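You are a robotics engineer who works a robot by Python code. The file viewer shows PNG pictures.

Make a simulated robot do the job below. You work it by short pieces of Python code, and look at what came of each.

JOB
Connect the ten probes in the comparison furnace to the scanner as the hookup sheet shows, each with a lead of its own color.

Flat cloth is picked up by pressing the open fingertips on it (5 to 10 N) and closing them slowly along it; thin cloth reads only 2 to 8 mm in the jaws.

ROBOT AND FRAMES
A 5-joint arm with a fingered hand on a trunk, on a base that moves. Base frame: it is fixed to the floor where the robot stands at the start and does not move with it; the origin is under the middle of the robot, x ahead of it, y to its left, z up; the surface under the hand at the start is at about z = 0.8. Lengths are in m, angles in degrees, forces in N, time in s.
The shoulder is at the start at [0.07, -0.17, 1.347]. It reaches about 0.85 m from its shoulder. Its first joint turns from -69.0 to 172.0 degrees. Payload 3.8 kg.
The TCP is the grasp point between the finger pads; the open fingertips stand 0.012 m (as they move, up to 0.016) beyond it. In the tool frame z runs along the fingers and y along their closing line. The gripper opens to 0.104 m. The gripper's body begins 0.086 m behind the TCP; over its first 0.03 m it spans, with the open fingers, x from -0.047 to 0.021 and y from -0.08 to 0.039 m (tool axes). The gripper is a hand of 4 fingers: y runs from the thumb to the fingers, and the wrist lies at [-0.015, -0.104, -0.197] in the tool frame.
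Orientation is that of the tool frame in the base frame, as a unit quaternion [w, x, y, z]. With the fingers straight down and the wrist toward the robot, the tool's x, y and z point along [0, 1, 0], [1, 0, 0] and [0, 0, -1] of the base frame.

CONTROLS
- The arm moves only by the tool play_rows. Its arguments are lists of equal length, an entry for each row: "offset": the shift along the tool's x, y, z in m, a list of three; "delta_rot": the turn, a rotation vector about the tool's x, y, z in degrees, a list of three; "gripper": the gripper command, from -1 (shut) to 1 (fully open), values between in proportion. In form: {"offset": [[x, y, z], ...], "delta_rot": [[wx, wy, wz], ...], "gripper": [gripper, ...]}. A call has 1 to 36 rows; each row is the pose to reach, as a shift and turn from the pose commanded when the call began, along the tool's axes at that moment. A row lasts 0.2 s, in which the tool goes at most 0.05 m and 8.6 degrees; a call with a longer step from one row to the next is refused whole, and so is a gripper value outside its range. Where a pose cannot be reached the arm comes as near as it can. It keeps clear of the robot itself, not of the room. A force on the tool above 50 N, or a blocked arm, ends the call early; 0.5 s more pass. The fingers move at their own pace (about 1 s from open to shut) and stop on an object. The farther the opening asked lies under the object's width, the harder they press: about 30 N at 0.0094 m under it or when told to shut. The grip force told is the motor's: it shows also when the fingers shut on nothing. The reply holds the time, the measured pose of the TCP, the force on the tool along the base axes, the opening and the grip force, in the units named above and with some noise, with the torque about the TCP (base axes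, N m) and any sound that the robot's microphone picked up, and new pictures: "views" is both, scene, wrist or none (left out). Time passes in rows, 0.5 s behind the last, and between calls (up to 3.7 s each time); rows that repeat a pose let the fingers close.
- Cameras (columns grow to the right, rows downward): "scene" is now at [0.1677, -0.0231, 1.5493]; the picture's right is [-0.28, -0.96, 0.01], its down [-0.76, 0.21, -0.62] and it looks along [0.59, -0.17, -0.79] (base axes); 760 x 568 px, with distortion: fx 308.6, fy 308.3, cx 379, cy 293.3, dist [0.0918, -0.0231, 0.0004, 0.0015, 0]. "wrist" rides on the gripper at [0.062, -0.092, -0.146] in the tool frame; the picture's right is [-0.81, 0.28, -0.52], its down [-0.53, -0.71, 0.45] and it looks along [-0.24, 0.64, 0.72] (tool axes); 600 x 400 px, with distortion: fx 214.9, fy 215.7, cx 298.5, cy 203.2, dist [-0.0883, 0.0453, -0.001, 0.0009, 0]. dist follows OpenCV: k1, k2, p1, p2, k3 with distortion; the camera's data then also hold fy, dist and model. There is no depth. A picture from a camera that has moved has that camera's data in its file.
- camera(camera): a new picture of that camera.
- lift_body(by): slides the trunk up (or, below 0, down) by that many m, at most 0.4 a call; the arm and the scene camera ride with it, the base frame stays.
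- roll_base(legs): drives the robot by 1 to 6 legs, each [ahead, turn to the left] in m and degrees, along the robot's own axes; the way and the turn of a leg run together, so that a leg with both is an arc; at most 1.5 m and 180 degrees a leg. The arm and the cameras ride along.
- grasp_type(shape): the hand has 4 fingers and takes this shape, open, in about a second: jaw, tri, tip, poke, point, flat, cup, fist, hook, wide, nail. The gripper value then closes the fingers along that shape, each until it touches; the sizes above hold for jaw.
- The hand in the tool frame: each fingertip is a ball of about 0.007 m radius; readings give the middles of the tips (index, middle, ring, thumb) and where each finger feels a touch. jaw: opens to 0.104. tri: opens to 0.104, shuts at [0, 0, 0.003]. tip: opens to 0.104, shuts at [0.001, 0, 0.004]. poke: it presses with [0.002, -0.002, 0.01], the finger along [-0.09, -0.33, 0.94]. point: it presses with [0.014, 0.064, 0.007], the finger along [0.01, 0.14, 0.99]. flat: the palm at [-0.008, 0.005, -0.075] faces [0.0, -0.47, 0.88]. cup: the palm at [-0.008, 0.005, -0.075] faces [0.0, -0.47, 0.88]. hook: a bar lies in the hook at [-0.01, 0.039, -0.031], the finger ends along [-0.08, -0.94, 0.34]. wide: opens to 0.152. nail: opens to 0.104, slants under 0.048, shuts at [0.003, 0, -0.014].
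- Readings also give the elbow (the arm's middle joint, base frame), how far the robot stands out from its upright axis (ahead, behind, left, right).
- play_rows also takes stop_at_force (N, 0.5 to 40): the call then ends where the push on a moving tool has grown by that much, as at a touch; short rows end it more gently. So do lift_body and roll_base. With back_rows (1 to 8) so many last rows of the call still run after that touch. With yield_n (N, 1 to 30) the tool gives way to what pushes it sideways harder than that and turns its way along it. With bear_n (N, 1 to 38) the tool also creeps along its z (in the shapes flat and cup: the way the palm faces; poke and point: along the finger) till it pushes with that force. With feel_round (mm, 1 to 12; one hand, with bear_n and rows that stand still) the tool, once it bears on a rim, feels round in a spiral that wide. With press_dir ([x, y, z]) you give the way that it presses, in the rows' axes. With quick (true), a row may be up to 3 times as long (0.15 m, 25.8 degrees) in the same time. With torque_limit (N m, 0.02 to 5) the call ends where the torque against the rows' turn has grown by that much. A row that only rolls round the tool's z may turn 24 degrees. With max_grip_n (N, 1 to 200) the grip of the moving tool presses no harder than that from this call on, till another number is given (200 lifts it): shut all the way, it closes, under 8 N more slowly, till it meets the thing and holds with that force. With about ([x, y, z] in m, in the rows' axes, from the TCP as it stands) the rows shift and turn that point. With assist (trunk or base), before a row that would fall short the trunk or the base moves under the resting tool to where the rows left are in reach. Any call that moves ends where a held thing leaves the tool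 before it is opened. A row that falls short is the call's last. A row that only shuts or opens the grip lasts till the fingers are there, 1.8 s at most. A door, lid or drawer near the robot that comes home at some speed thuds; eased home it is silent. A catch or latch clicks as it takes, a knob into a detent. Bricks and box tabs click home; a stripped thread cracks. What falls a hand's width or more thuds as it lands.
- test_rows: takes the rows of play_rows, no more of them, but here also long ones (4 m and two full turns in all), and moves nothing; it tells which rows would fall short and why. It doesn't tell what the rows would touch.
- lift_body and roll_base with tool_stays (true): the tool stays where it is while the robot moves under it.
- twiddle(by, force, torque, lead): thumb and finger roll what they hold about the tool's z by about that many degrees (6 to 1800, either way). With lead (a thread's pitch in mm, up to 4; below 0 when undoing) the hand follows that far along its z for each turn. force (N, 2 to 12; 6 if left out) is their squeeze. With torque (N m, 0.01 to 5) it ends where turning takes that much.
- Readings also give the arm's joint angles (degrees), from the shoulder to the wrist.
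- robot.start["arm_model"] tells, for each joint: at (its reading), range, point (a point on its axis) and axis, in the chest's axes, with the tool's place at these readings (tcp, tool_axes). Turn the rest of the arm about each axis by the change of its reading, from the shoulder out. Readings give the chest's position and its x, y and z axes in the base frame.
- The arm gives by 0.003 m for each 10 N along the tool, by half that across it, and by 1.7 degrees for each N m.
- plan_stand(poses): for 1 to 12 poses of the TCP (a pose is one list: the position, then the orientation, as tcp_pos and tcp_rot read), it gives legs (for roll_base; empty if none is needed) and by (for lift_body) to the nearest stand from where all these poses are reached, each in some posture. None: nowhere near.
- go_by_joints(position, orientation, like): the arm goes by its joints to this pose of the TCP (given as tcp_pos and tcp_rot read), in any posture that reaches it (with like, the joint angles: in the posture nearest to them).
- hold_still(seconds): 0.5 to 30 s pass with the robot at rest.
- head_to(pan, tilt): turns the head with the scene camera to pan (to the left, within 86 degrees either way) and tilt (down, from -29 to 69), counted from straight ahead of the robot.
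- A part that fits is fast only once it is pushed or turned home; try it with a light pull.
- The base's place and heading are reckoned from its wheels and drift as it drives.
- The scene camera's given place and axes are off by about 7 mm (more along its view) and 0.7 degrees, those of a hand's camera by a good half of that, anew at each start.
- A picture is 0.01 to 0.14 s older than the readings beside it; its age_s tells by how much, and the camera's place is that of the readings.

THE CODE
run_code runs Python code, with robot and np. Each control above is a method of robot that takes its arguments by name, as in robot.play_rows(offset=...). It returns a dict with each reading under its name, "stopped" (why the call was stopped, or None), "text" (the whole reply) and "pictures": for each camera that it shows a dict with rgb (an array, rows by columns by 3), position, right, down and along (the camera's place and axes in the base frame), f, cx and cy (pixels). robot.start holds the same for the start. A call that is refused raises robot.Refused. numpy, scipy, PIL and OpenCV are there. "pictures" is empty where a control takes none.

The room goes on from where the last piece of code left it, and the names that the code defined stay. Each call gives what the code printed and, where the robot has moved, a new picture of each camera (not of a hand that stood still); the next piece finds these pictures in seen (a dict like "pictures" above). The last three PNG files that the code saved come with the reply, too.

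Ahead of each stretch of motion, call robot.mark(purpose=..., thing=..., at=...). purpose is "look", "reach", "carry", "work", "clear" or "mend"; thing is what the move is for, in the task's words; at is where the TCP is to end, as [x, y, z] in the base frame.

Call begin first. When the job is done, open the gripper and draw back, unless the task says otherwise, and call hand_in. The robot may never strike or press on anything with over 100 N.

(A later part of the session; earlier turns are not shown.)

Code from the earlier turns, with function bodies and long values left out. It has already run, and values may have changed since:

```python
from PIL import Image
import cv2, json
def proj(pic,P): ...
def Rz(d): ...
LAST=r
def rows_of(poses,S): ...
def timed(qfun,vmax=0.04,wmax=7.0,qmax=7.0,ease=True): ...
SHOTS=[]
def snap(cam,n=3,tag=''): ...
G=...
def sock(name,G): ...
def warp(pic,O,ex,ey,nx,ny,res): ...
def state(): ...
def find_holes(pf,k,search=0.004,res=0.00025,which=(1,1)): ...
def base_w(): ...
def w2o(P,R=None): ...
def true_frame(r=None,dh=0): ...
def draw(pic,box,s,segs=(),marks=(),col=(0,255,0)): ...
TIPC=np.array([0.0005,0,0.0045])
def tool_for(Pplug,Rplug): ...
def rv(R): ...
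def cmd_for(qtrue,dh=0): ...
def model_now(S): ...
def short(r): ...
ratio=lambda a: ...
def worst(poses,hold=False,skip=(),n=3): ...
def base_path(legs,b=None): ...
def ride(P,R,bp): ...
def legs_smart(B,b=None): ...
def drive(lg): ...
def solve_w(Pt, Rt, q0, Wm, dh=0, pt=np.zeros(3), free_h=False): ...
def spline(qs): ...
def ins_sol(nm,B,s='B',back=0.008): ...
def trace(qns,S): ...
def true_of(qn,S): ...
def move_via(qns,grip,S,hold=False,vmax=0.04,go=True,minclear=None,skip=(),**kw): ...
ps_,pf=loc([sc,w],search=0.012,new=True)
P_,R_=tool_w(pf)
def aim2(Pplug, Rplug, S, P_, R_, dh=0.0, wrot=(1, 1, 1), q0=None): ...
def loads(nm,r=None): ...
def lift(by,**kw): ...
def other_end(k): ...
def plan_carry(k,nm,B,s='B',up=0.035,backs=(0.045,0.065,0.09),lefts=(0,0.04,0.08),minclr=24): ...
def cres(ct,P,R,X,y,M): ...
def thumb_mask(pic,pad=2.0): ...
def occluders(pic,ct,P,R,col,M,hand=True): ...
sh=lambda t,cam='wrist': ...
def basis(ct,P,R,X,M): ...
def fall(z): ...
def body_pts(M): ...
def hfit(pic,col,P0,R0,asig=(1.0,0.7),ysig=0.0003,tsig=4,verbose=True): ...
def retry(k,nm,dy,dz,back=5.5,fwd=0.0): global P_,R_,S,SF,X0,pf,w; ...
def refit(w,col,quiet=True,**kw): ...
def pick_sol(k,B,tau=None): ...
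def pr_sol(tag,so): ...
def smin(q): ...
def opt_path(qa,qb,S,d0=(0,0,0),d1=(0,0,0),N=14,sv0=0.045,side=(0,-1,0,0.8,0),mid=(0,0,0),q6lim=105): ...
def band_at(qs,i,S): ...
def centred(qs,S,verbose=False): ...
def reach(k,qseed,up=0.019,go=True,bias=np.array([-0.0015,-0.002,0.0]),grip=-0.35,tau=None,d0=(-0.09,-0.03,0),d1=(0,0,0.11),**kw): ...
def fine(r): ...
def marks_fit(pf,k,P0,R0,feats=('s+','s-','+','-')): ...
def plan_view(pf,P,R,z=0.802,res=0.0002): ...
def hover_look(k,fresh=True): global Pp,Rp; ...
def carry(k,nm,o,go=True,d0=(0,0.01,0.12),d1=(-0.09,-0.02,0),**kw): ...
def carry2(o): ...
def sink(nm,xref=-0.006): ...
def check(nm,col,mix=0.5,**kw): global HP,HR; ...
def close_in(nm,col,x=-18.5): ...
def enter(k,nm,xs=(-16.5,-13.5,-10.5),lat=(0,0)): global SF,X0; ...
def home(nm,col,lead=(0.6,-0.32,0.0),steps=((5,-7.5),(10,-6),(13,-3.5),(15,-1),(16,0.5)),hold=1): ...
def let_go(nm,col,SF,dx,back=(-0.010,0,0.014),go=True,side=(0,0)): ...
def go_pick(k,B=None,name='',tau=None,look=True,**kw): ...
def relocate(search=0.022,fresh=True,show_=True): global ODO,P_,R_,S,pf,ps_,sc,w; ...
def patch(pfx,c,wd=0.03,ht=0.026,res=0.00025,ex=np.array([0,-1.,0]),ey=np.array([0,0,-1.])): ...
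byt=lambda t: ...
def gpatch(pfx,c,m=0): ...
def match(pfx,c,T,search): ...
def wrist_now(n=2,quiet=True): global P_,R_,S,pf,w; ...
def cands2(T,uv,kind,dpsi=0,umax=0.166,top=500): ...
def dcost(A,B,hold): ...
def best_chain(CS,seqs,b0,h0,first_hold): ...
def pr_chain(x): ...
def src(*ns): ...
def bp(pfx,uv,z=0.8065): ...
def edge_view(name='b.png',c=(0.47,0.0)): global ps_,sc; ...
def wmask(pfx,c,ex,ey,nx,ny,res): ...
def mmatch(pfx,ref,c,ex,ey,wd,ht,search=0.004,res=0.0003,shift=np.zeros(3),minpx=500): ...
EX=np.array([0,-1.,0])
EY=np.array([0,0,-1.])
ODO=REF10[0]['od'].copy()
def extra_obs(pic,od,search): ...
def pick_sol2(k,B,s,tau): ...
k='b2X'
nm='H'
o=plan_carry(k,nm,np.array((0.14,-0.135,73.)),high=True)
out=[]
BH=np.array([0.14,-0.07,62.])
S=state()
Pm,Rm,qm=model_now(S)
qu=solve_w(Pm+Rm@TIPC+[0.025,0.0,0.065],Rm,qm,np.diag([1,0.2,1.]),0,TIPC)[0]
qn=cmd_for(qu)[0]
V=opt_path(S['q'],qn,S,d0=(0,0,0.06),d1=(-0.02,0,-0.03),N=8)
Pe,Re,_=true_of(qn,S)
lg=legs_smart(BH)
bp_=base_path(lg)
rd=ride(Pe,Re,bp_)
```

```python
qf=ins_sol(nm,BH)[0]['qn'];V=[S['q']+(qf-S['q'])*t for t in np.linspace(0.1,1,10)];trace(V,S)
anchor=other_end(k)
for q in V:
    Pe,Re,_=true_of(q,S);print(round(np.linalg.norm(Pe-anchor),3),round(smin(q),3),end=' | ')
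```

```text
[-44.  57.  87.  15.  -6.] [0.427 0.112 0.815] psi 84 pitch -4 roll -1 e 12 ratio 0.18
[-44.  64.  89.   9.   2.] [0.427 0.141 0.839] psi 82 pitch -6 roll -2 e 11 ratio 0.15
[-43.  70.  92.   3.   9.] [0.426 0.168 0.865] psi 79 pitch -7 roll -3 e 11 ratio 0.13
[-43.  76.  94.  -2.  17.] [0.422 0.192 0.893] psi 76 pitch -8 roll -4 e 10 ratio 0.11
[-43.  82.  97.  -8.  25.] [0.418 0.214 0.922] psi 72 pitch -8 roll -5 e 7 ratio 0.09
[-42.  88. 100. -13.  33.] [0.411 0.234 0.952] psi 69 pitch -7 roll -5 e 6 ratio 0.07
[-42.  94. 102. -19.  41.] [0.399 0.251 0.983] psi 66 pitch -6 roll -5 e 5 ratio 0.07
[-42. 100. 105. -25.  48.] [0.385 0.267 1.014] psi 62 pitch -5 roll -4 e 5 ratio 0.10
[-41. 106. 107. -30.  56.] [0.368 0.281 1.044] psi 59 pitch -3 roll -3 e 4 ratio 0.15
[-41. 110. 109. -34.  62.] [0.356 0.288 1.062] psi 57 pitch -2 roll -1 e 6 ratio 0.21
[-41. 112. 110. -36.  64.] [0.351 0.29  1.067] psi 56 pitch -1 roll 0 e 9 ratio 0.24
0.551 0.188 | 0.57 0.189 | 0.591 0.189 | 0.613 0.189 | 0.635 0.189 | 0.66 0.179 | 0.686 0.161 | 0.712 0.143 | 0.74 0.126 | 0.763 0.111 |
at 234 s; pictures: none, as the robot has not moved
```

```python
qn=S['q']+(qf-S['q'])*0.4+np.array([-2,0,3,0,-2.])
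V=opt_path(S['q'],qn,S,d0=(0,0,0.08),d1=(0,0,0),N=8);trace(V,S)
move_via(V,-1,S,hold=True,go=False)
Pe,Re,_=true_of(qn,S);lg=[[0.358,-55.0]];bp_=base_path(lg);rd=ride(Pe,Re,bp_);print(bp_[-1].round(3),worst(rd,True),[x[0].round(2).tolist() for x in rd[::max(1,len(rd)//5)]],bp_[:,0].max())
```

```text
[-45.  58.  87.  16.  -8.] [0.422 0.102 0.816] psi 87 pitch -4 roll -1 e 12 ratio 0.17
[-47.  65.  91.  13.  -3.] [0.414 0.114 0.838] psi 89 pitch -6 roll -2 e 10 ratio 0.13
[-48.  71.  94.   8.   4.] [0.408 0.133 0.859] psi 88 pitch -8 roll -4 e 10 ratio 0.11
[-47.  75.  96.   2.  11.] [0.405 0.156 0.878] psi 84 pitch -9 roll -5 e 9 ratio 0.09
[-45.  77.  98.  -2.  16.] [0.404 0.171 0.891] psi 80 pitch -9 roll -5 e 8 ratio 0.09
[-45.  78.  98.  -4.  18.] [0.404 0.177 0.897] psi 78 pitch -9 roll -5 e 8 ratio 0.09
path rows 6 offset [12, 10, 10, 9, 8, 8] min ratio 0.09 centres [-1.6, -1.2, -1.2, -1.6] clear [('table', 8, 15, 0), ('plugM', 282, 13, 0), ('plug6', 302, 13, 0)] 
NOT RUN
[ 0.142 -0.07  62.742] [('plugM', 40, 16, 45), ('lower', 67, 16, 45), ('table', 89, 15, 1)] [[0.4, 0.16, 0.9], [0.48, 0.16, 0.9], [0.55, 0.16, 0.9], [0.63, 0.13, 0.9], [0.7, 0.1, 0.9], [0.76, 0.05, 0.9]] 0.1432635594883575
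at 234 s; pictures: scene, wrist
```

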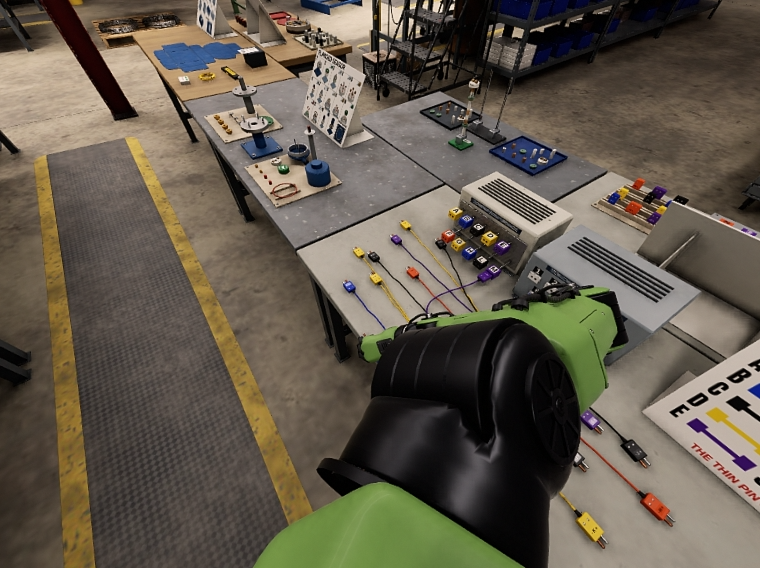

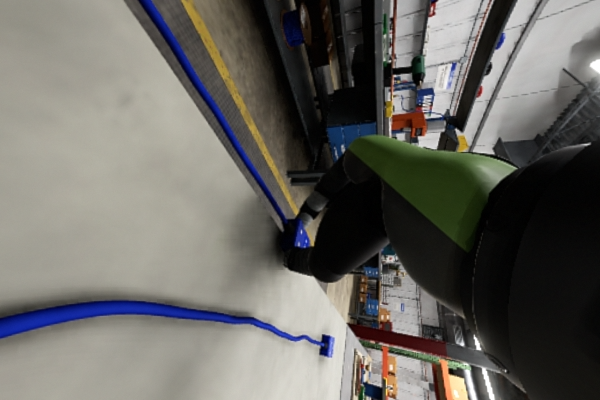

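```python
robot.mark(purpose='carry',thing='blue lead to probe H',at=w2o(tool_for(*sock(nm,G))[0]).tolist())
r=move_via(V,-1,S,hold=True,minclear=5)
if fine(r):
    w=snap('wrist',2);print(r['grip_width'],r['fingertips'])
    if r['grip_width']>0.015:
        r=drive([[0.358,-55.5]]);relocate()
        HP,HR,im=refit(w,'b');Image.fromarray(im).save('a.png')
```

```text
path rows 6 offset [12, 10, 10, 9, 8, 8] min ratio 0.09 centres [-1.6, -1.2, -1.2, -1.6] clear [('table', 8, 15, 0), ('plugM', 282, 13, 0), ('plug6', 302, 13, 0)] 
t 235.9 F [ 0.5 -0.2  0.4] now [ 0.5 -0.2  0.4] T [-0.03, -0.03, -0.02] tilt [2.21 0.01] w 0.0207 26.7 [-44.6  77.6 106.2 -12.3  16.3] []
0.0207 [[0.0017, 0.0162, 0.0035], [-0.0075, -0.0015, -0.0588], [-0.0249, -0.0051, -0.0649], [-0.0004, -0.0165, 0.002]]
drove [[0.358, -55.5]] None tilt [2.23 0.02] F [ 0.3  0.1 -0.6]
loc ['A,D,E,F,G,', 'D,E,'] rms 0.07 pe [[-0.1, -0.4, -0.3, -0.1, 0.0, -0.0], [0.1, 0.4, 0.9, 0.1, -0.0, 0.0]] base [ 0.135 -0.062 64.109]
tool [0.7491 0.0701 0.9038] model-seen [ 0.1 -0.7 -1.3] hs 1.353 base off wheels [-0.002  0.006 -1.417]
fits (pin tip in tool; tau): [([-23.6, -0.4, 28.1], 43.9), ([-24.5, -0.6, 27.4], 41.4), ([-24.8, -0.9, 27.3], 41.4)]
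at 239 s; pictures: scene, wrist, b.png, a.png
```

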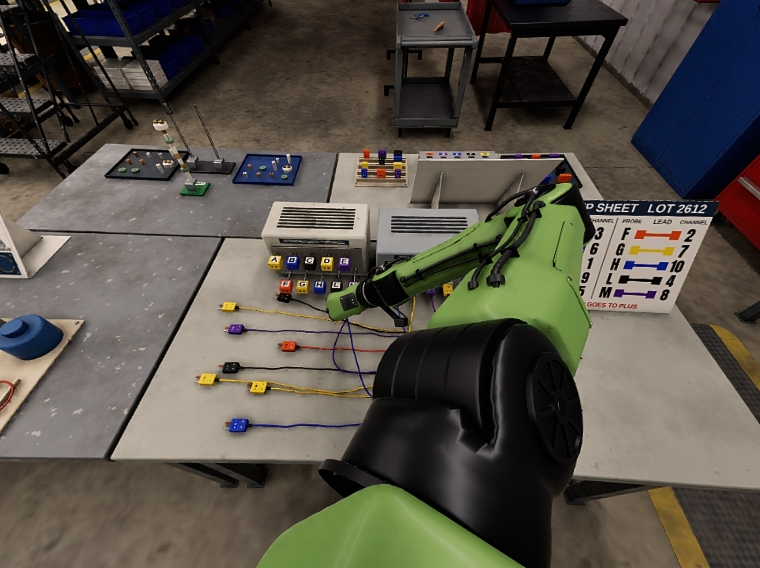

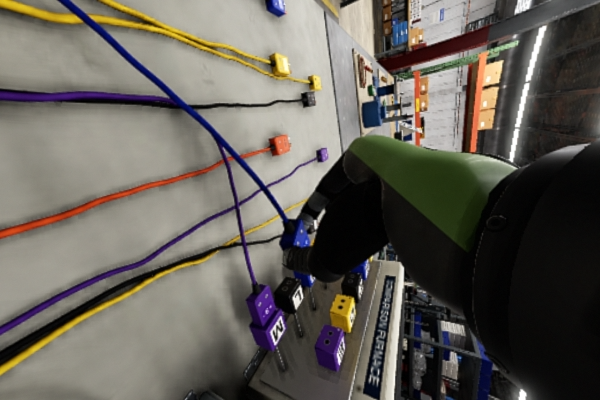

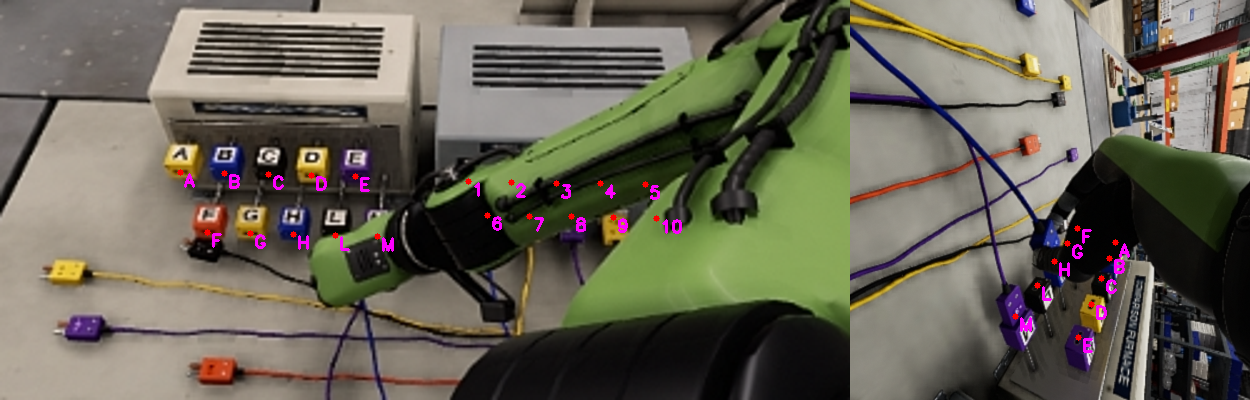

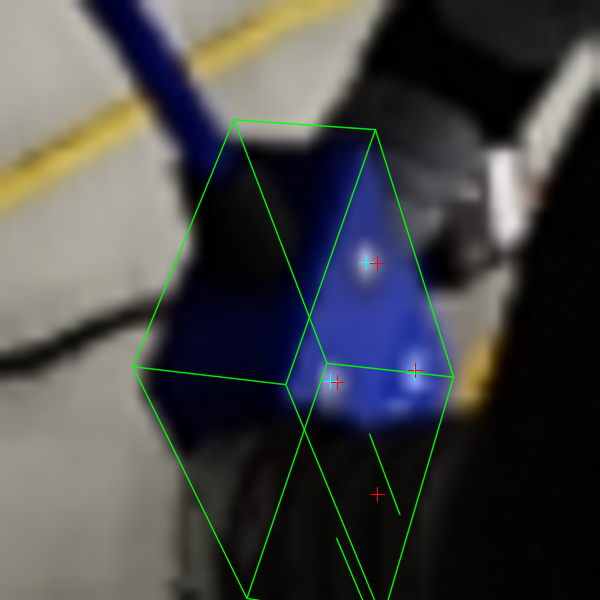

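```python
pr_sol('H',ins_sol(nm,base_w()))
O,Rs=sock(nm,G);a2=min(ins_sol(nm,base_w()),key=lambda a:a['ep'])
q,dh,e=aim2(O+Rs[:,0]*-0.006,Rs,S,P_,R_,None,q0=a2['q']);print(q.round(),dh,e.round(2))
q2,_,e2=aim2(O+Rs[:,0]*-0.028,Rs,S,P_,R_,dh,q0=q);q3,_,e3=aim2(O+Rs[:,0]*0.008,Rs,S,P_,R_,dh,q0=q);qn,ep,_=cmd_for(q2,dh);print(e2.round(1),e3.round(1),ep,cmd_for(q3,dh)[1])
V=opt_path(S['q'],qn,S,d0=(0,0,0.03),d1=(-0.03,0,-0.02),N=8);trace(V,S);move_via(V,-1,S,hold=True,go=False)
Pe,Re,_=true_of(qn,S);d=Rz(ODO[2])@(true_frame(dh=dh)[0]-true_frame()[0]);print(d,worst([(Pe+d*t,Re) for t in np.linspace(0,1,20)],True))
```

```text
H e 3 h 1.159 ru 0.4 ratio 0.16 m 27 [-39. 104. 112. -36.  56.]
[-39. 103. 112. -35.  55.] -0.19524506213587306 [ 0.  0. -0.]
[ 0. -0. -0.] [-0.1  0.3  0.1] 0.0026740722496337984 0.002974599198744868
[-45.  80.  99.  -7.  21.] [0.77  0.081 0.905] psi 19 pitch -6 roll -7 e 8 ratio 0.09
[-44.  84. 103. -13.  28.] [0.776 0.099 0.93 ] psi 16 pitch -6 roll -7 e 6 ratio 0.08
[-43.  88. 105. -17.  33.] [0.782 0.118 0.957] psi 13 pitch -5 roll -6 e 5 ratio 0.08
[-41.  91. 107. -21.  39.] [0.791 0.136 0.986] psi 11 pitch -3 roll -4 e 5 ratio 0.08
[-39.  95. 109. -26.  45.] [0.802 0.151 1.015] psi 7 pitch -2 roll -2 e 5 ratio 0.09
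[-38.  97. 109. -29.  49.] [0.812 0.157 1.034] psi 3 pitch -1 roll -0 e 5 ratio 0.10
[-38.  98. 109. -31.  52.] [0.817 0.158 1.04 ] psi 1 pitch -1 roll 0 e 4 ratio 0.11
path rows 7 offset [8, 6, 5, 5, 5, 5, 4] min ratio 0.08 centres [-0.4, -0.4, -0.4, -0.4] (test doubts [5, 6]) clear [('plugM', 51, 16, 0), ('lower', 76, 16, 0), ('table', 97, 15, 0)] 
NOT RUN
[-0.0069  0.0033 -0.1951] [('lower', 22, 16, 18), ('table', 38, 3, 19), ('plugM', 45, 4, 19)]
at 239 s; pictures: scene, wrist
```

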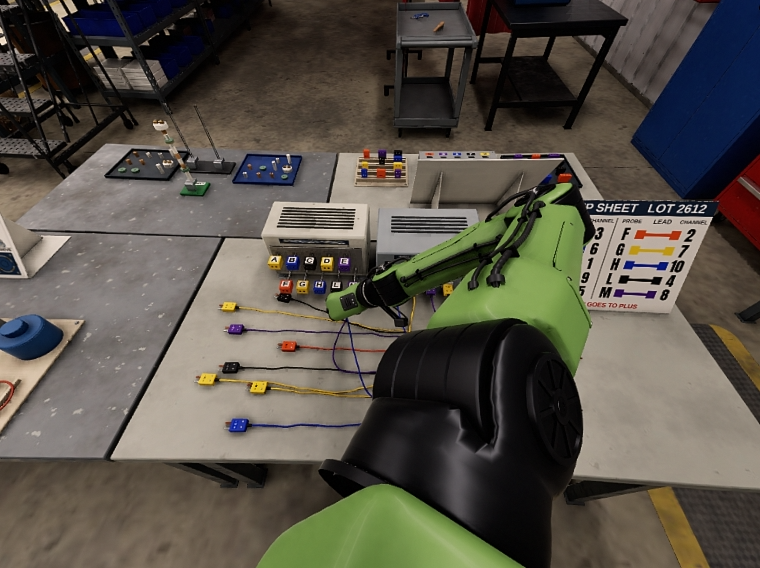

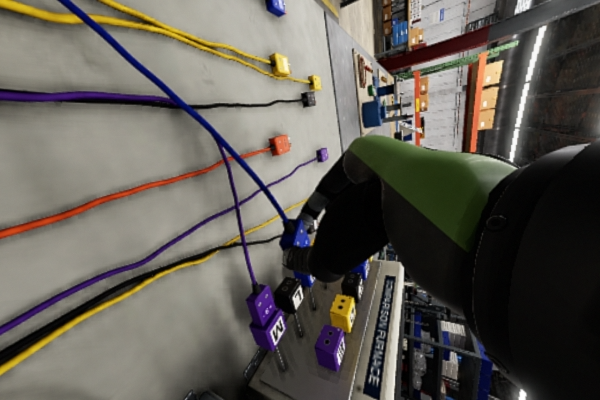

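```python
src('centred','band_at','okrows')
qs=timed(spline([S['q']]+list(V)),0.04,7.5,8.0);ps,f,bd=centred(qs,S,True);off,rot=rows_of(ps,S);print(robot.test_rows(offset=off,delta_rot=rot,gripper=[-1]*len(off))['text'])
```

```text
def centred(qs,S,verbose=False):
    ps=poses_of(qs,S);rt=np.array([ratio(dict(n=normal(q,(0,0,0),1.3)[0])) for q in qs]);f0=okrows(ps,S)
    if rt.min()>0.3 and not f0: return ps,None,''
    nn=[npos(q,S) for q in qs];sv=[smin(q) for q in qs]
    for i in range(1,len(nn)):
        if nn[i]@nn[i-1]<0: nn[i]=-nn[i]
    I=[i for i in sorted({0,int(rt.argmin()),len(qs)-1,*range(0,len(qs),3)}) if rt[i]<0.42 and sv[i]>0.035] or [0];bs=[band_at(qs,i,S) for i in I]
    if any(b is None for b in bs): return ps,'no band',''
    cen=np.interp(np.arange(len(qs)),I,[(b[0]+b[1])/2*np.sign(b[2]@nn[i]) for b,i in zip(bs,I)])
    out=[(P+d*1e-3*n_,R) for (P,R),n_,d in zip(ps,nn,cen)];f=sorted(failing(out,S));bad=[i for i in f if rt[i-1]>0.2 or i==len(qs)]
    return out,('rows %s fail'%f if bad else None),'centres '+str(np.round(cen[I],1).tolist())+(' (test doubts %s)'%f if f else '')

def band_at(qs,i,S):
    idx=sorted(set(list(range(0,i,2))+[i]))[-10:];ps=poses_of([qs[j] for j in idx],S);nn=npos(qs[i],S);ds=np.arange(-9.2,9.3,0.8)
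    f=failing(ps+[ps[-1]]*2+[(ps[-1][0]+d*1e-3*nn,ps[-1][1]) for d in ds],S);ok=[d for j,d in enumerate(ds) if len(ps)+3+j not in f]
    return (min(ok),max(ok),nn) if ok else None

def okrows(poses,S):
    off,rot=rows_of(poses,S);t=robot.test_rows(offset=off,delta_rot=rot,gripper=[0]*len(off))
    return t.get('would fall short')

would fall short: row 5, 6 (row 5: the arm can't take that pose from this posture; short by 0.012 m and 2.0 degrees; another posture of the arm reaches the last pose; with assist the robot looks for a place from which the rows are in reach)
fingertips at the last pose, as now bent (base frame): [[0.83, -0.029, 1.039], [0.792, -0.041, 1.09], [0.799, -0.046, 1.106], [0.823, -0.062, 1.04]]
at 239 s; pictures: scene, wrist
```

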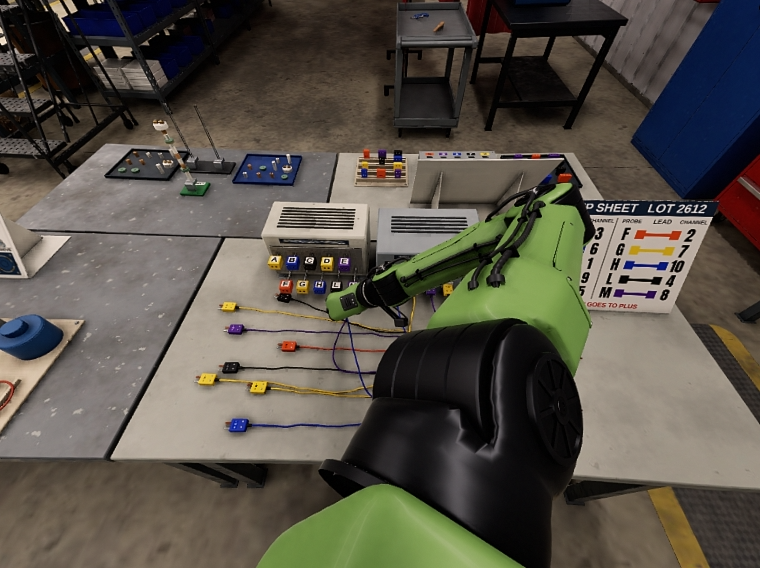

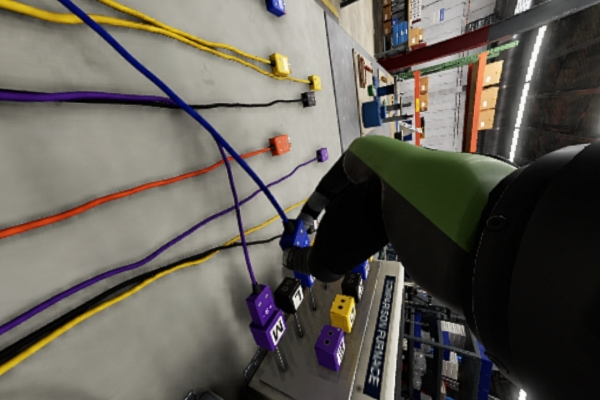

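```python
for vm in (0.032,0.027,0.022): move_via(V,-1,S,hold=True,go=False,vmax=vm)
```

```text
path rows 8 offset [8, 6, 5, 5, 5, 5, 5, 4] min ratio 0.08 centres [-0.4, -0.4, -0.4, -0.8] (test doubts [5, 6]) clear [('plugM', 51, 16, 0), ('lower', 76, 16, 0), ('upper', 96, 16, 2)] 
NOT RUN
path rows 9 offset [8, 6, 5, 5, 5, 5, 5, 5, 4] min ratio 0.08 centres [-0.4, -0.4, -0.4, -0.8] (test doubts [5, 6]) clear [('plugM', 51, 16, 0), ('lower', 76, 16, 0), ('upper', 96, 16, 2)] 
NOT RUN
path rows 10 offset [8, 7, 6, 5, 5, 5, 5, 5, 5, 4] min ratio 0.08 centres [-0.4, -0.4, -0.4, -0.4] clear [('plugM', 50, 16, 0), ('lower', 76, 16, 0), ('table', 96, 15, 0)] 
NOT RUN
at 239 s; pictures: scene, wrist
```

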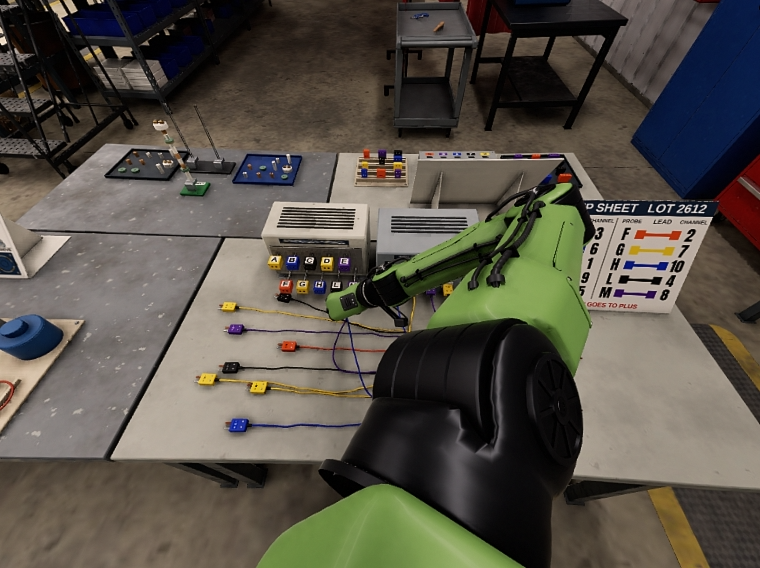

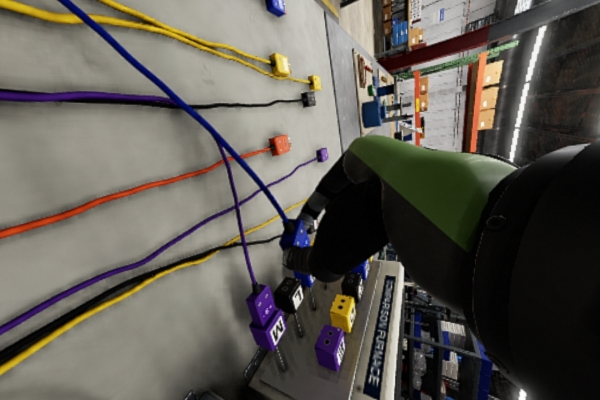

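```python
r=move_via(V,-1,S,hold=True,vmax=0.022,minclear=5)
if fine(r):
    wrist_now(2,False);HP,HR,im=refit(w,'b');print('face',((P_+R_@HP-O)*1e3).round(1))
    q,dh,e=aim2(O+Rs[:,0]*-0.006,Rs,S,P_,R_,None);d=Rz(ODO[2])@(true_frame(dh=dh)[0]-true_frame()[0]);fc=(P_+d+R_@HP-O)*1e3;print('dh',dh,'face then',fc.round(1))
    if fc[0]<-21 and abs(fc[1])<8 and abs(fc[2])<14:
        r=lift(dh-np.clip(fc[2]*0.5e-3,-0.005,0.005));short(r);t=check(nm,'b',0.7)
```

```text
path rows 10 offset [8, 7, 6, 5, 5, 5, 5, 5, 5, 4] min ratio 0.08 centres [-0.4, -0.4, -0.4, -0.4] clear [('plugM', 50, 16, 0), ('lower', 76, 16, 0), ('table', 96, 15, 0)] 
t 241.6 F [ 0.6 -0.3  0.5] now [ 0.6 -0.3  0.5] T [0.01, 0.0, 0.02] tilt [2.24 0.02] w 0.0207 26.4 [-38.7 103.5 117.9 -39.8  55.2] []
loc ['A,B,D,E,F,G,H,'] rms 0.07 pe [[-0.0, 0.1, 1.0, 0.1, -0.0, 0.0]] base [ 0.135 -0.063 64.14 ]
fits (pin tip in tool; tau): [([-24.1, -0.1, 28.3], 42.9), ([-24.7, -0.2, 27.9], 41.3), ([-25.3, -0.8, 26.9], 40.2)]
face [-32.4   0.1 195.6]
dh -0.193916373980185 face then [-39.3   3.3   1.9]
t 244.5 F [-0.2 -0.5 -0.4] now [-0.2 -0.5 -0.4] T [0.01, 0.0, -0.02] tilt [2.24 0.  ] w 0.0207 26.3 [-38.6 102.9 116.7 -39.6  54.6] []
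loc ['D,E,'] rms 0.07 pe [[-0.2, -0.8, 0.9, 0.0, -0.0, -0.0]] base [ 0.135 -0.063 64.127]
fits (pin tip in tool; tau): [([-23.7, -0.3, 28.5], 43.7), ([-24.4, -0.4, 28.0], 41.8), ([-24.7, -1.8, 27.9], 41.5)]
new estimate moves the pin tips by [-0.  -0.5 -0.8]
pin tips [-15.8  -0.8   1.3] deg [-0.7 -0.1  0.1]
at 244 s; pictures: scene, wrist, a.png
```

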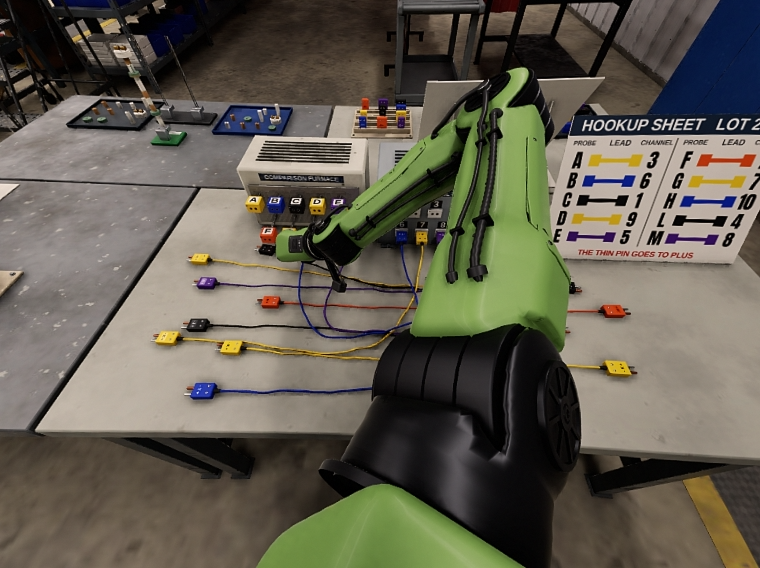

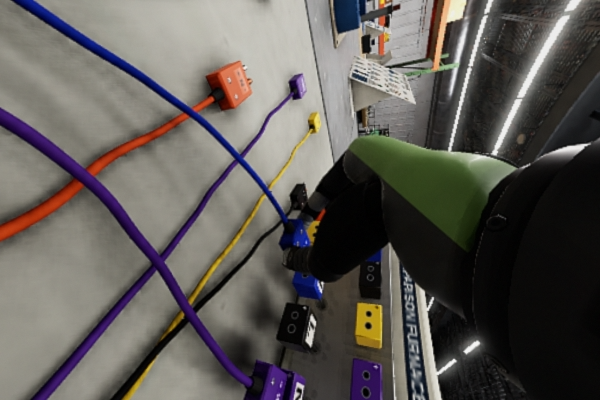

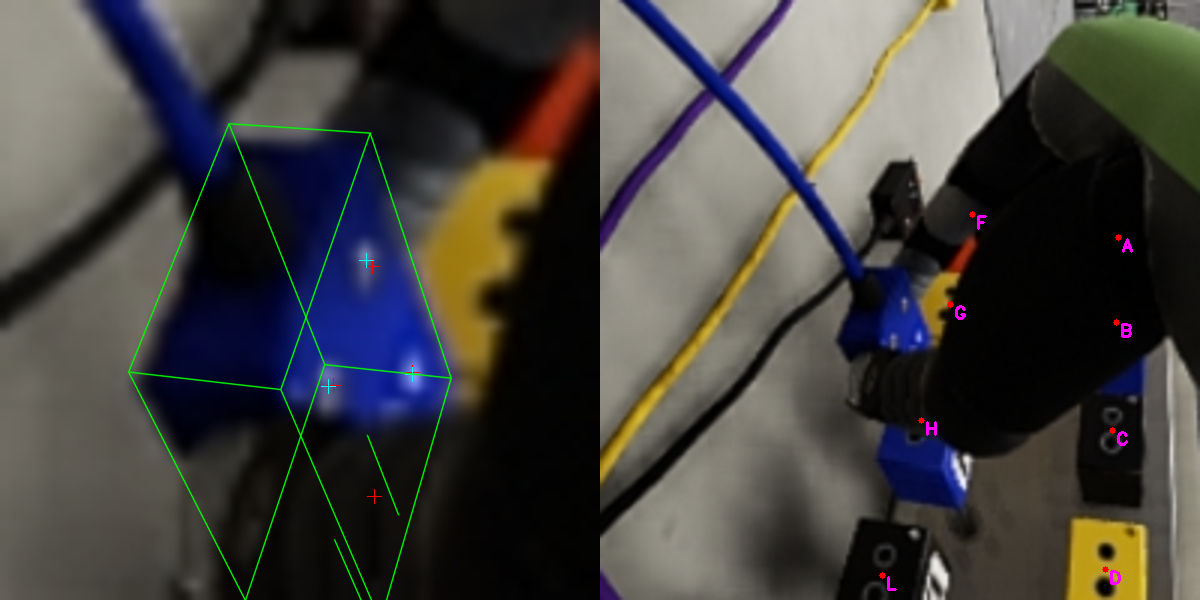

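```python
ims=[warp(pf,sock(n_,G)[0],EX,EY,361,261,0.0001) for n_ in 'LCDE']
ims=[np.clip(im.astype(float)*(2.2 if i<2 else 1),0,255).astype(np.uint8) for i,im in enumerate(ims)]
for im in ims:
    for sx in (-55.5,55.5): cv2.drawMarker(im,(int(round(180+sx)),130),(255,0,0),cv2.MARKER_CROSS,8)
Image.fromarray(np.hstack(ims)).save('a.png')
```

```text
at 244 s; pictures: a.png
```

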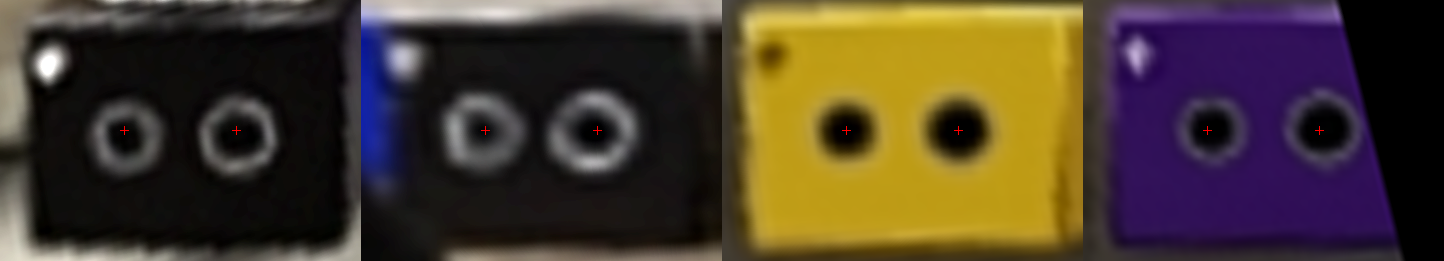

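```python
_fh0=find_holes
def find_holes(pf,k,search=0.004,res=0.00025,which=(1,1)):
    O,R=sock(k,G);dist=np.linalg.norm(O-pf['position'])
    if k not in ('C','L') or dist>0.26: return _fh0(pf,k,search,res,which)
    uv=proj(pf,O)
    if not(10<uv[0]<pf['rgb'].shape[1]-10 and 10<uv[1]<pf['rgb'].shape[0]-10) or (O-pf['position'])@pf['along']<0.03: return None
    tw,th=int(0.021/res)|1,int(0.0105/res)|1;m=int(search/res)
    g=warp(pf,O,-R[:,1],-R[:,2],tw+2*m,th+2*m,res).astype(np.float32).mean(2);g=np.minimum(g,80);sg=np.hypot(0.0003,0.6*dist/pf['f'])
    X,Y=np.meshgrid((np.arange(tw)-tw//2)*res,(np.arange(th)-th//2)*res)
    T=(0.85*np.exp(-(np.hypot(X+G['hs']/2,Y)-0.003)**2/2/sg**2)+np.exp(-(np.hypot(X-G['hs']/2,Y)-0.00345)**2/2/sg**2)).astype(np.float32)
    c=cv2.matchTemplate(np.ascontiguousarray(g),T,cv2.TM_CCOEFF_NORMED);j,i=np.unravel_index(c.argmax(),c.shape)
    if i in(0,2*m) or j in(0,2*m): return None
    sub=lambda a,b,d:0.5*(a-d)/(a-2*b+d)
    dx=(i-m+sub(c[j,i-1],c[j,i],c[j,i+1]))*res;dy=(j-m+sub(c[j-1,i],c[j,i],c[j+1,i]))*res
    return proj(pf,O-R[:,1]*dx-R[:,2]*dy),float(c.max()),dx,dy
for n_ in 'LCDE': print(n_,find_holes(pf,n_,0.005))
wrist_now(3,False)
HP=HP+np.array([0,-0.0005-(HP+HR[:,0]*0.015)[1],0]);print('pin tips',((P_+R_@(HP+HR[:,0]*0.015)-O)*1e3).round(1))
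```

```text
L (array([292.8163, 321.2849]), 0.8838608264923096, np.float64(0.00019334395229816438), np.float64(0.000617046020925045))
C None
D (array([368.0625, 319.2846]), 0.902959942817688, np.float64(3.1620364636182785e-05), np.float64(4.2613323777914046e-05))
E (array([365.4943, 382.3221]), 0.7916169166564941, np.float64(-2.3070154711604118e-05), np.float64(-1.9718930125236512e-05))
loc ['D,E,L,'] rms 0.09 pe [[0.6, -0.3, 1.0, 0.1, 0.0, -0.0]] base [ 0.135 -0.063 64.084]
pin tips [-14.9  -0.    1.5]
at 244 s; pictures: scene, wrist
```

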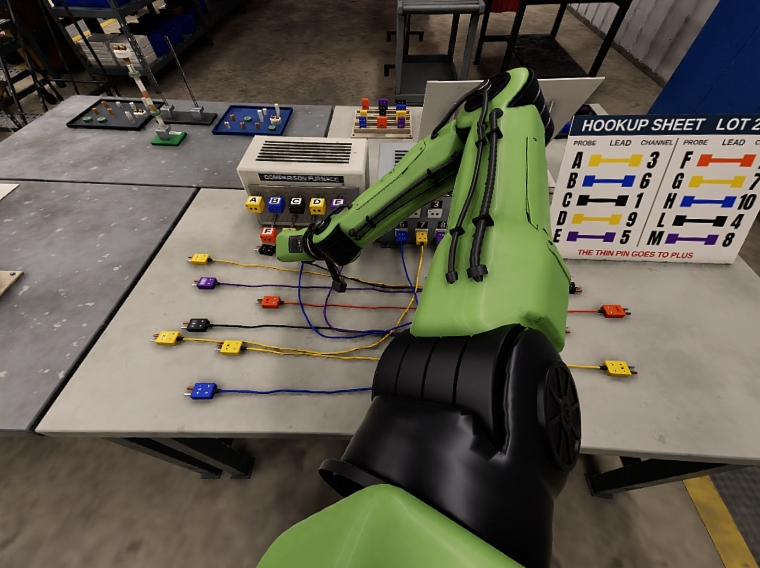

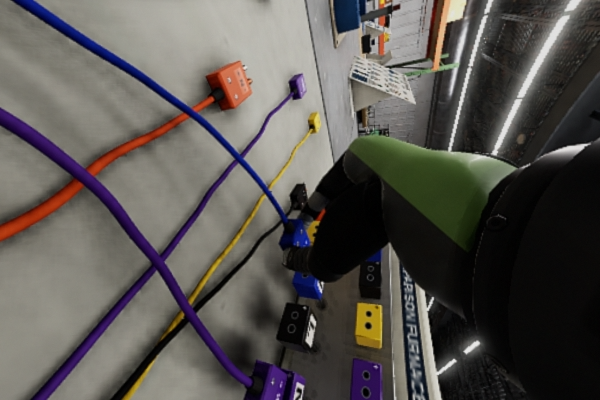

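```python
HP0,HR0=HP.copy(),HR.copy()
t=close_in(nm,'b',x=-18.5)
print('with the earlier in-hand estimate',((P_+R_@(HP0+HR0[:,0]*0.015)-O)*1e3).round(1))
```

```text
turn left [-0.1  0.3  0.2] [-0.1  0.4  0.2] e 3 
t 245.7 F [-0.3  0.1 -0.2] now [-0.3  0.1 -0.2] T [0.0, 0.0, -0.02] tilt [2.24 0.01] w 0.0207 26.3 [-38.2 102.5 114.1 -36.4  54.7] []
loc ['C,D,E,L,'] rms 0.10 pe [[-0.1, -0.3, 1.3, 0.1, -0.0, -0.0]] base [ 0.135 -0.063 64.072]
fits (pin tip in tool; tau): [([-23.8, -0.2, 28.5], 43.4), ([-24.5, -0.3, 28.1], 41.7), ([-24.2, -1.2, 28.3], 42.2)]
new estimate moves the pin tips by [-0.  -0.2 -0.5]
pin tips [-3.1  0.4 -0.4] deg [0.3 0.8 0.2]
with the earlier in-hand estimate [-3.1  0.5 -0.2]
at 246 s; pictures: scene, wrist, a.png
```

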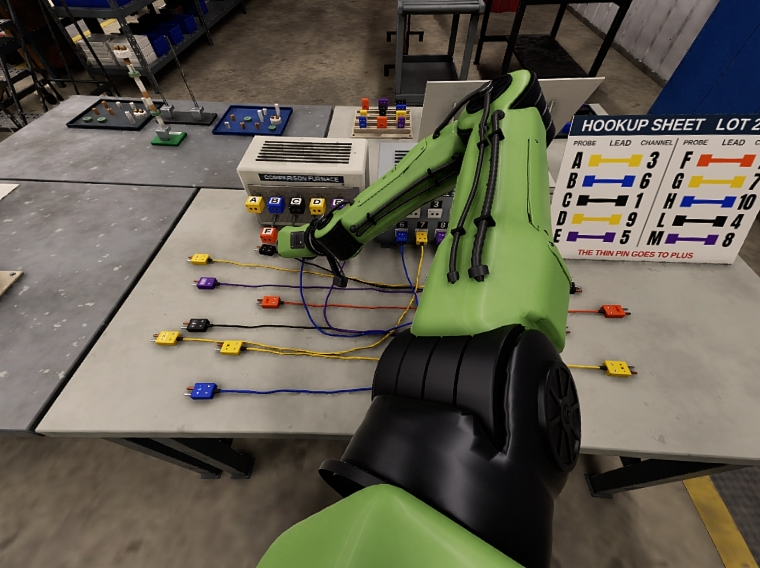

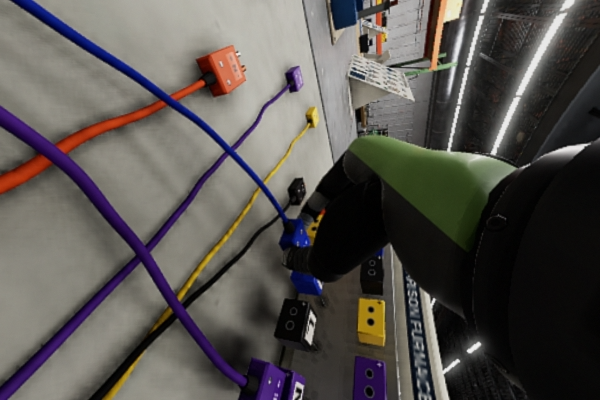

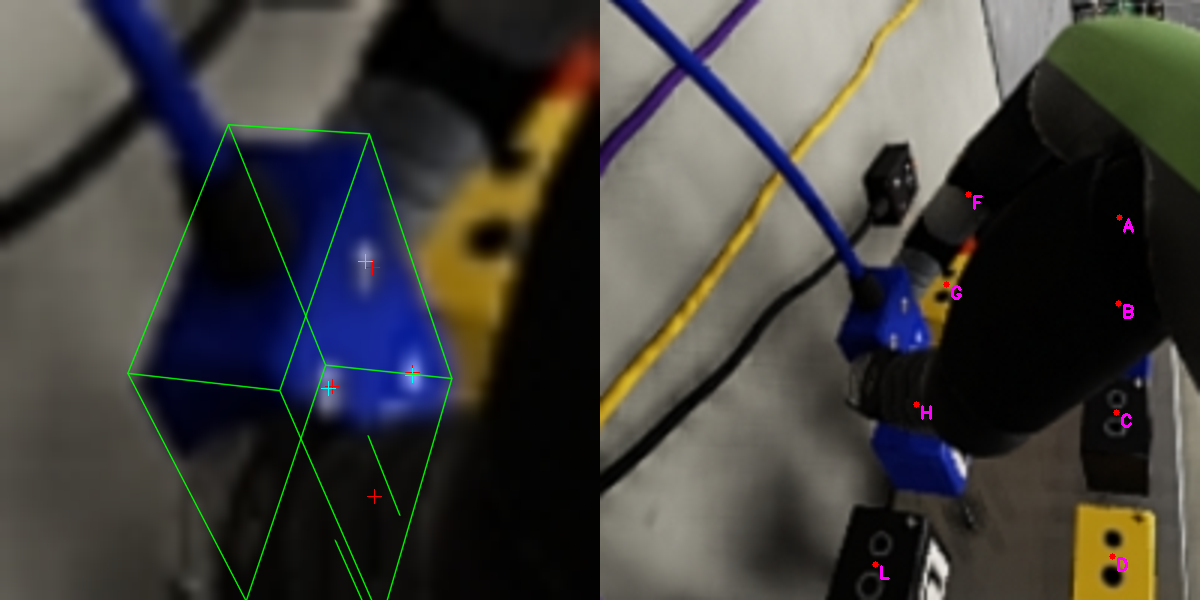

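```python
ok=enter(k,nm,lat=(0,0.1));print(ok)
if ok:
    snapd=home(nm,'b',lead=(0.6,-0.33,-0.02));print('snap',snapd)
```

```text
turn left [-0.1  0.4  0.2] [-0.2  0.4  0.2] e 2 
t 246.8 F [-4.1  0.  -0.1] now [-4.1  0.  -0.1] T [-0.09, 0.01, -0.01] tilt [ 2.22 -0.  ] w 0.0205 30.1 [-38.6 103.2 112.8 -35.3  54.9] []
face [-12.2   0.5  -0.4] F [-4.1  0.1 -0.1]
False
at 247 s; pictures: scene, wrist
```

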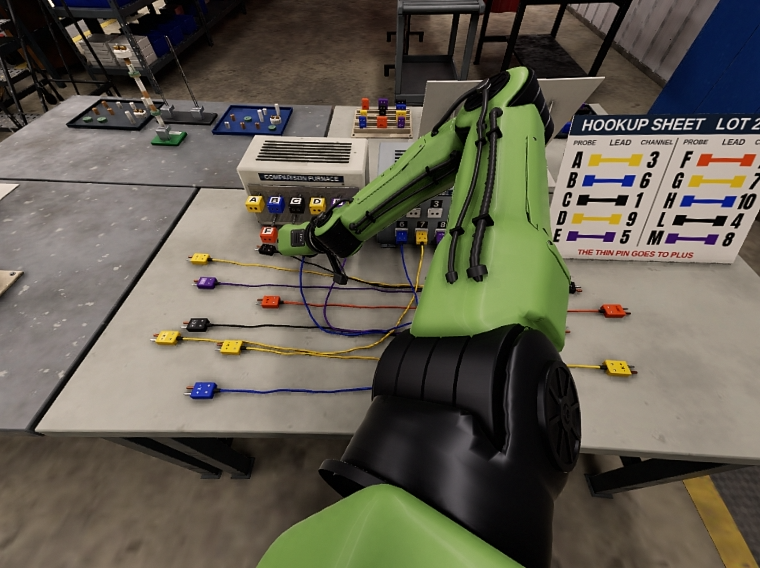

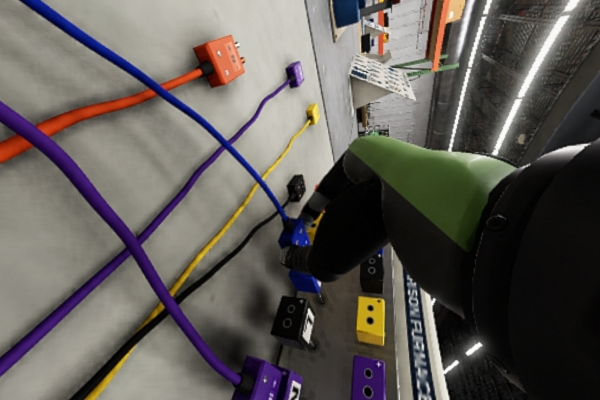

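```python
wrist_now(3,False)
Pn,Rn,im=refit(w,'b');print('tips',LAST['fingertips'])
print('face',((P_+R_@Pn-O)*1e3).round(1),'pin tips',((P_+R_@(Pn+Rn[:,0]*0.015)-O)*1e3).round(1),'deg',np.degrees(rv(R_@Rn@Rs.T)).round(1));loads(nm)
prev=[x for x in SHOTS if x['cam']=='wrist' and x['read']['clock']==245.7][-1]
box=(262,205,332,300)
Image.fromarray(np.hstack([draw(prev,box,9),draw(w,box,9)])).save('a.png')
```

```text
loc ['C,D,E,L,'] rms 0.11 pe [[0.2, 0.4, 2.1, 0.1, -0.0, -0.0]] base [ 0.134 -0.062 64.051]
fits (pin tip in tool; tau): [([-23.9, -1.0, 27.6], 42.2), ([-24.9, -1.1, 26.8], 39.3), ([-24.3, -3.2, 27.4], 40.2)]
tips [[0.0, 0.0164, 0.0028], [-0.0075, -0.0015, -0.0588], [-0.0249, -0.0051, -0.0649], [0.002, -0.017, 0.002]]
face [-12.7  -0.4  -0.3] pin tips [ 2.3 -0.9 -0. ] deg [ 1.7 -1.  -1.7]
force [-4.1  0.1 -0.1] moment at the pins [-0.09  -0.032 -0.013]
at 247 s; pictures: scene, wrist, a.png
```

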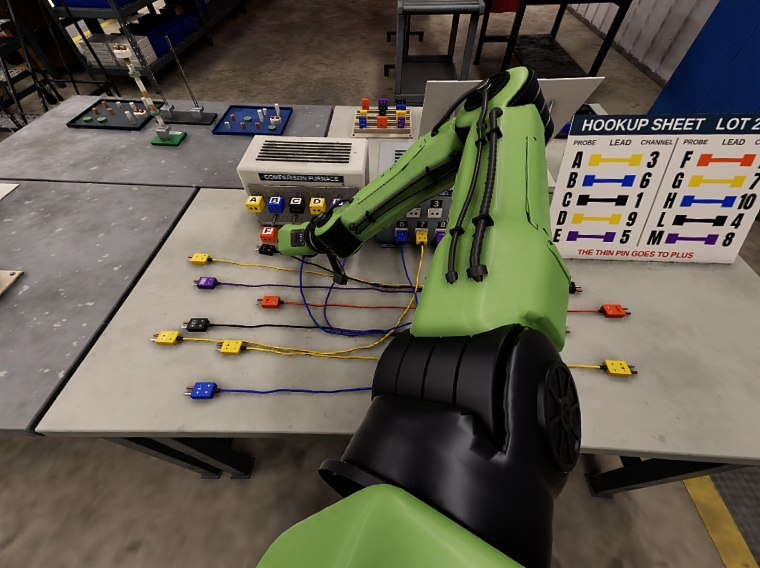

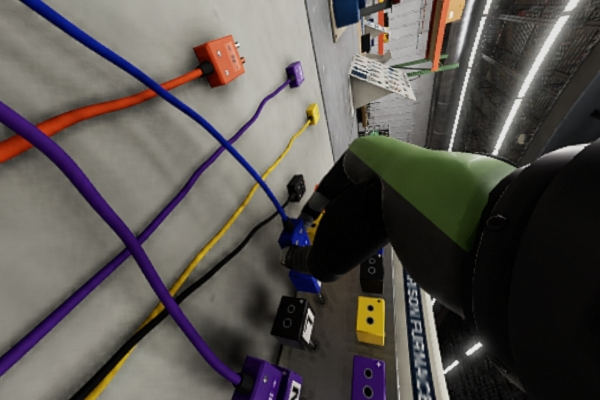

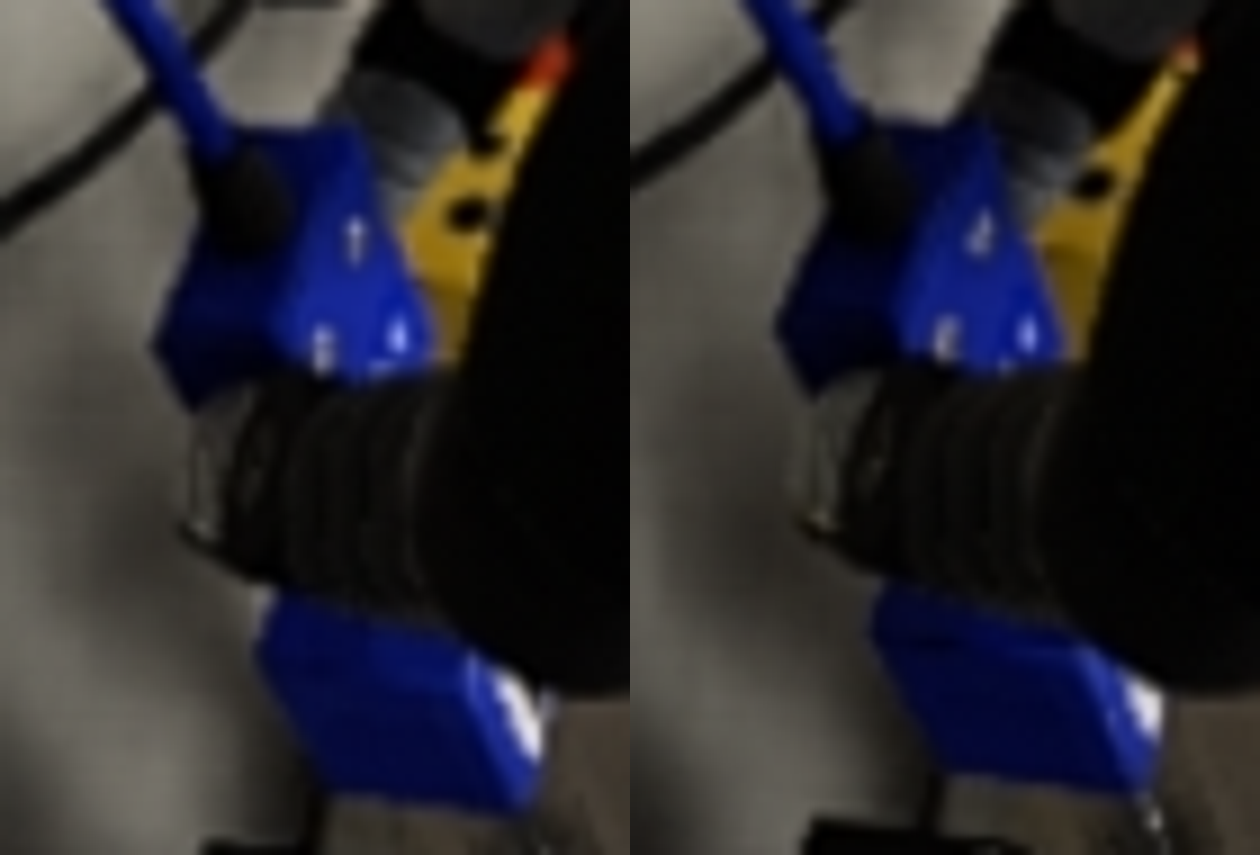

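```python
ok=retry(k,nm,-0.4,1.0,back=4.5,fwd=0.0);print(ok)
```

```text
t 248.1 F [-2.2  1.2 -0.5] now [-2.2  1.2 -0.5] T [-0.03, 0.01, 0.05] tilt [2.21 0.01] w 0.0201 30.1 [-38.2 102.5 113.2 -36.   54.3] []
face [-11.6  -0.1   0.2] F [-2.2  1.2 -0.5]
True
at 248 s; pictures: scene, wrist
```

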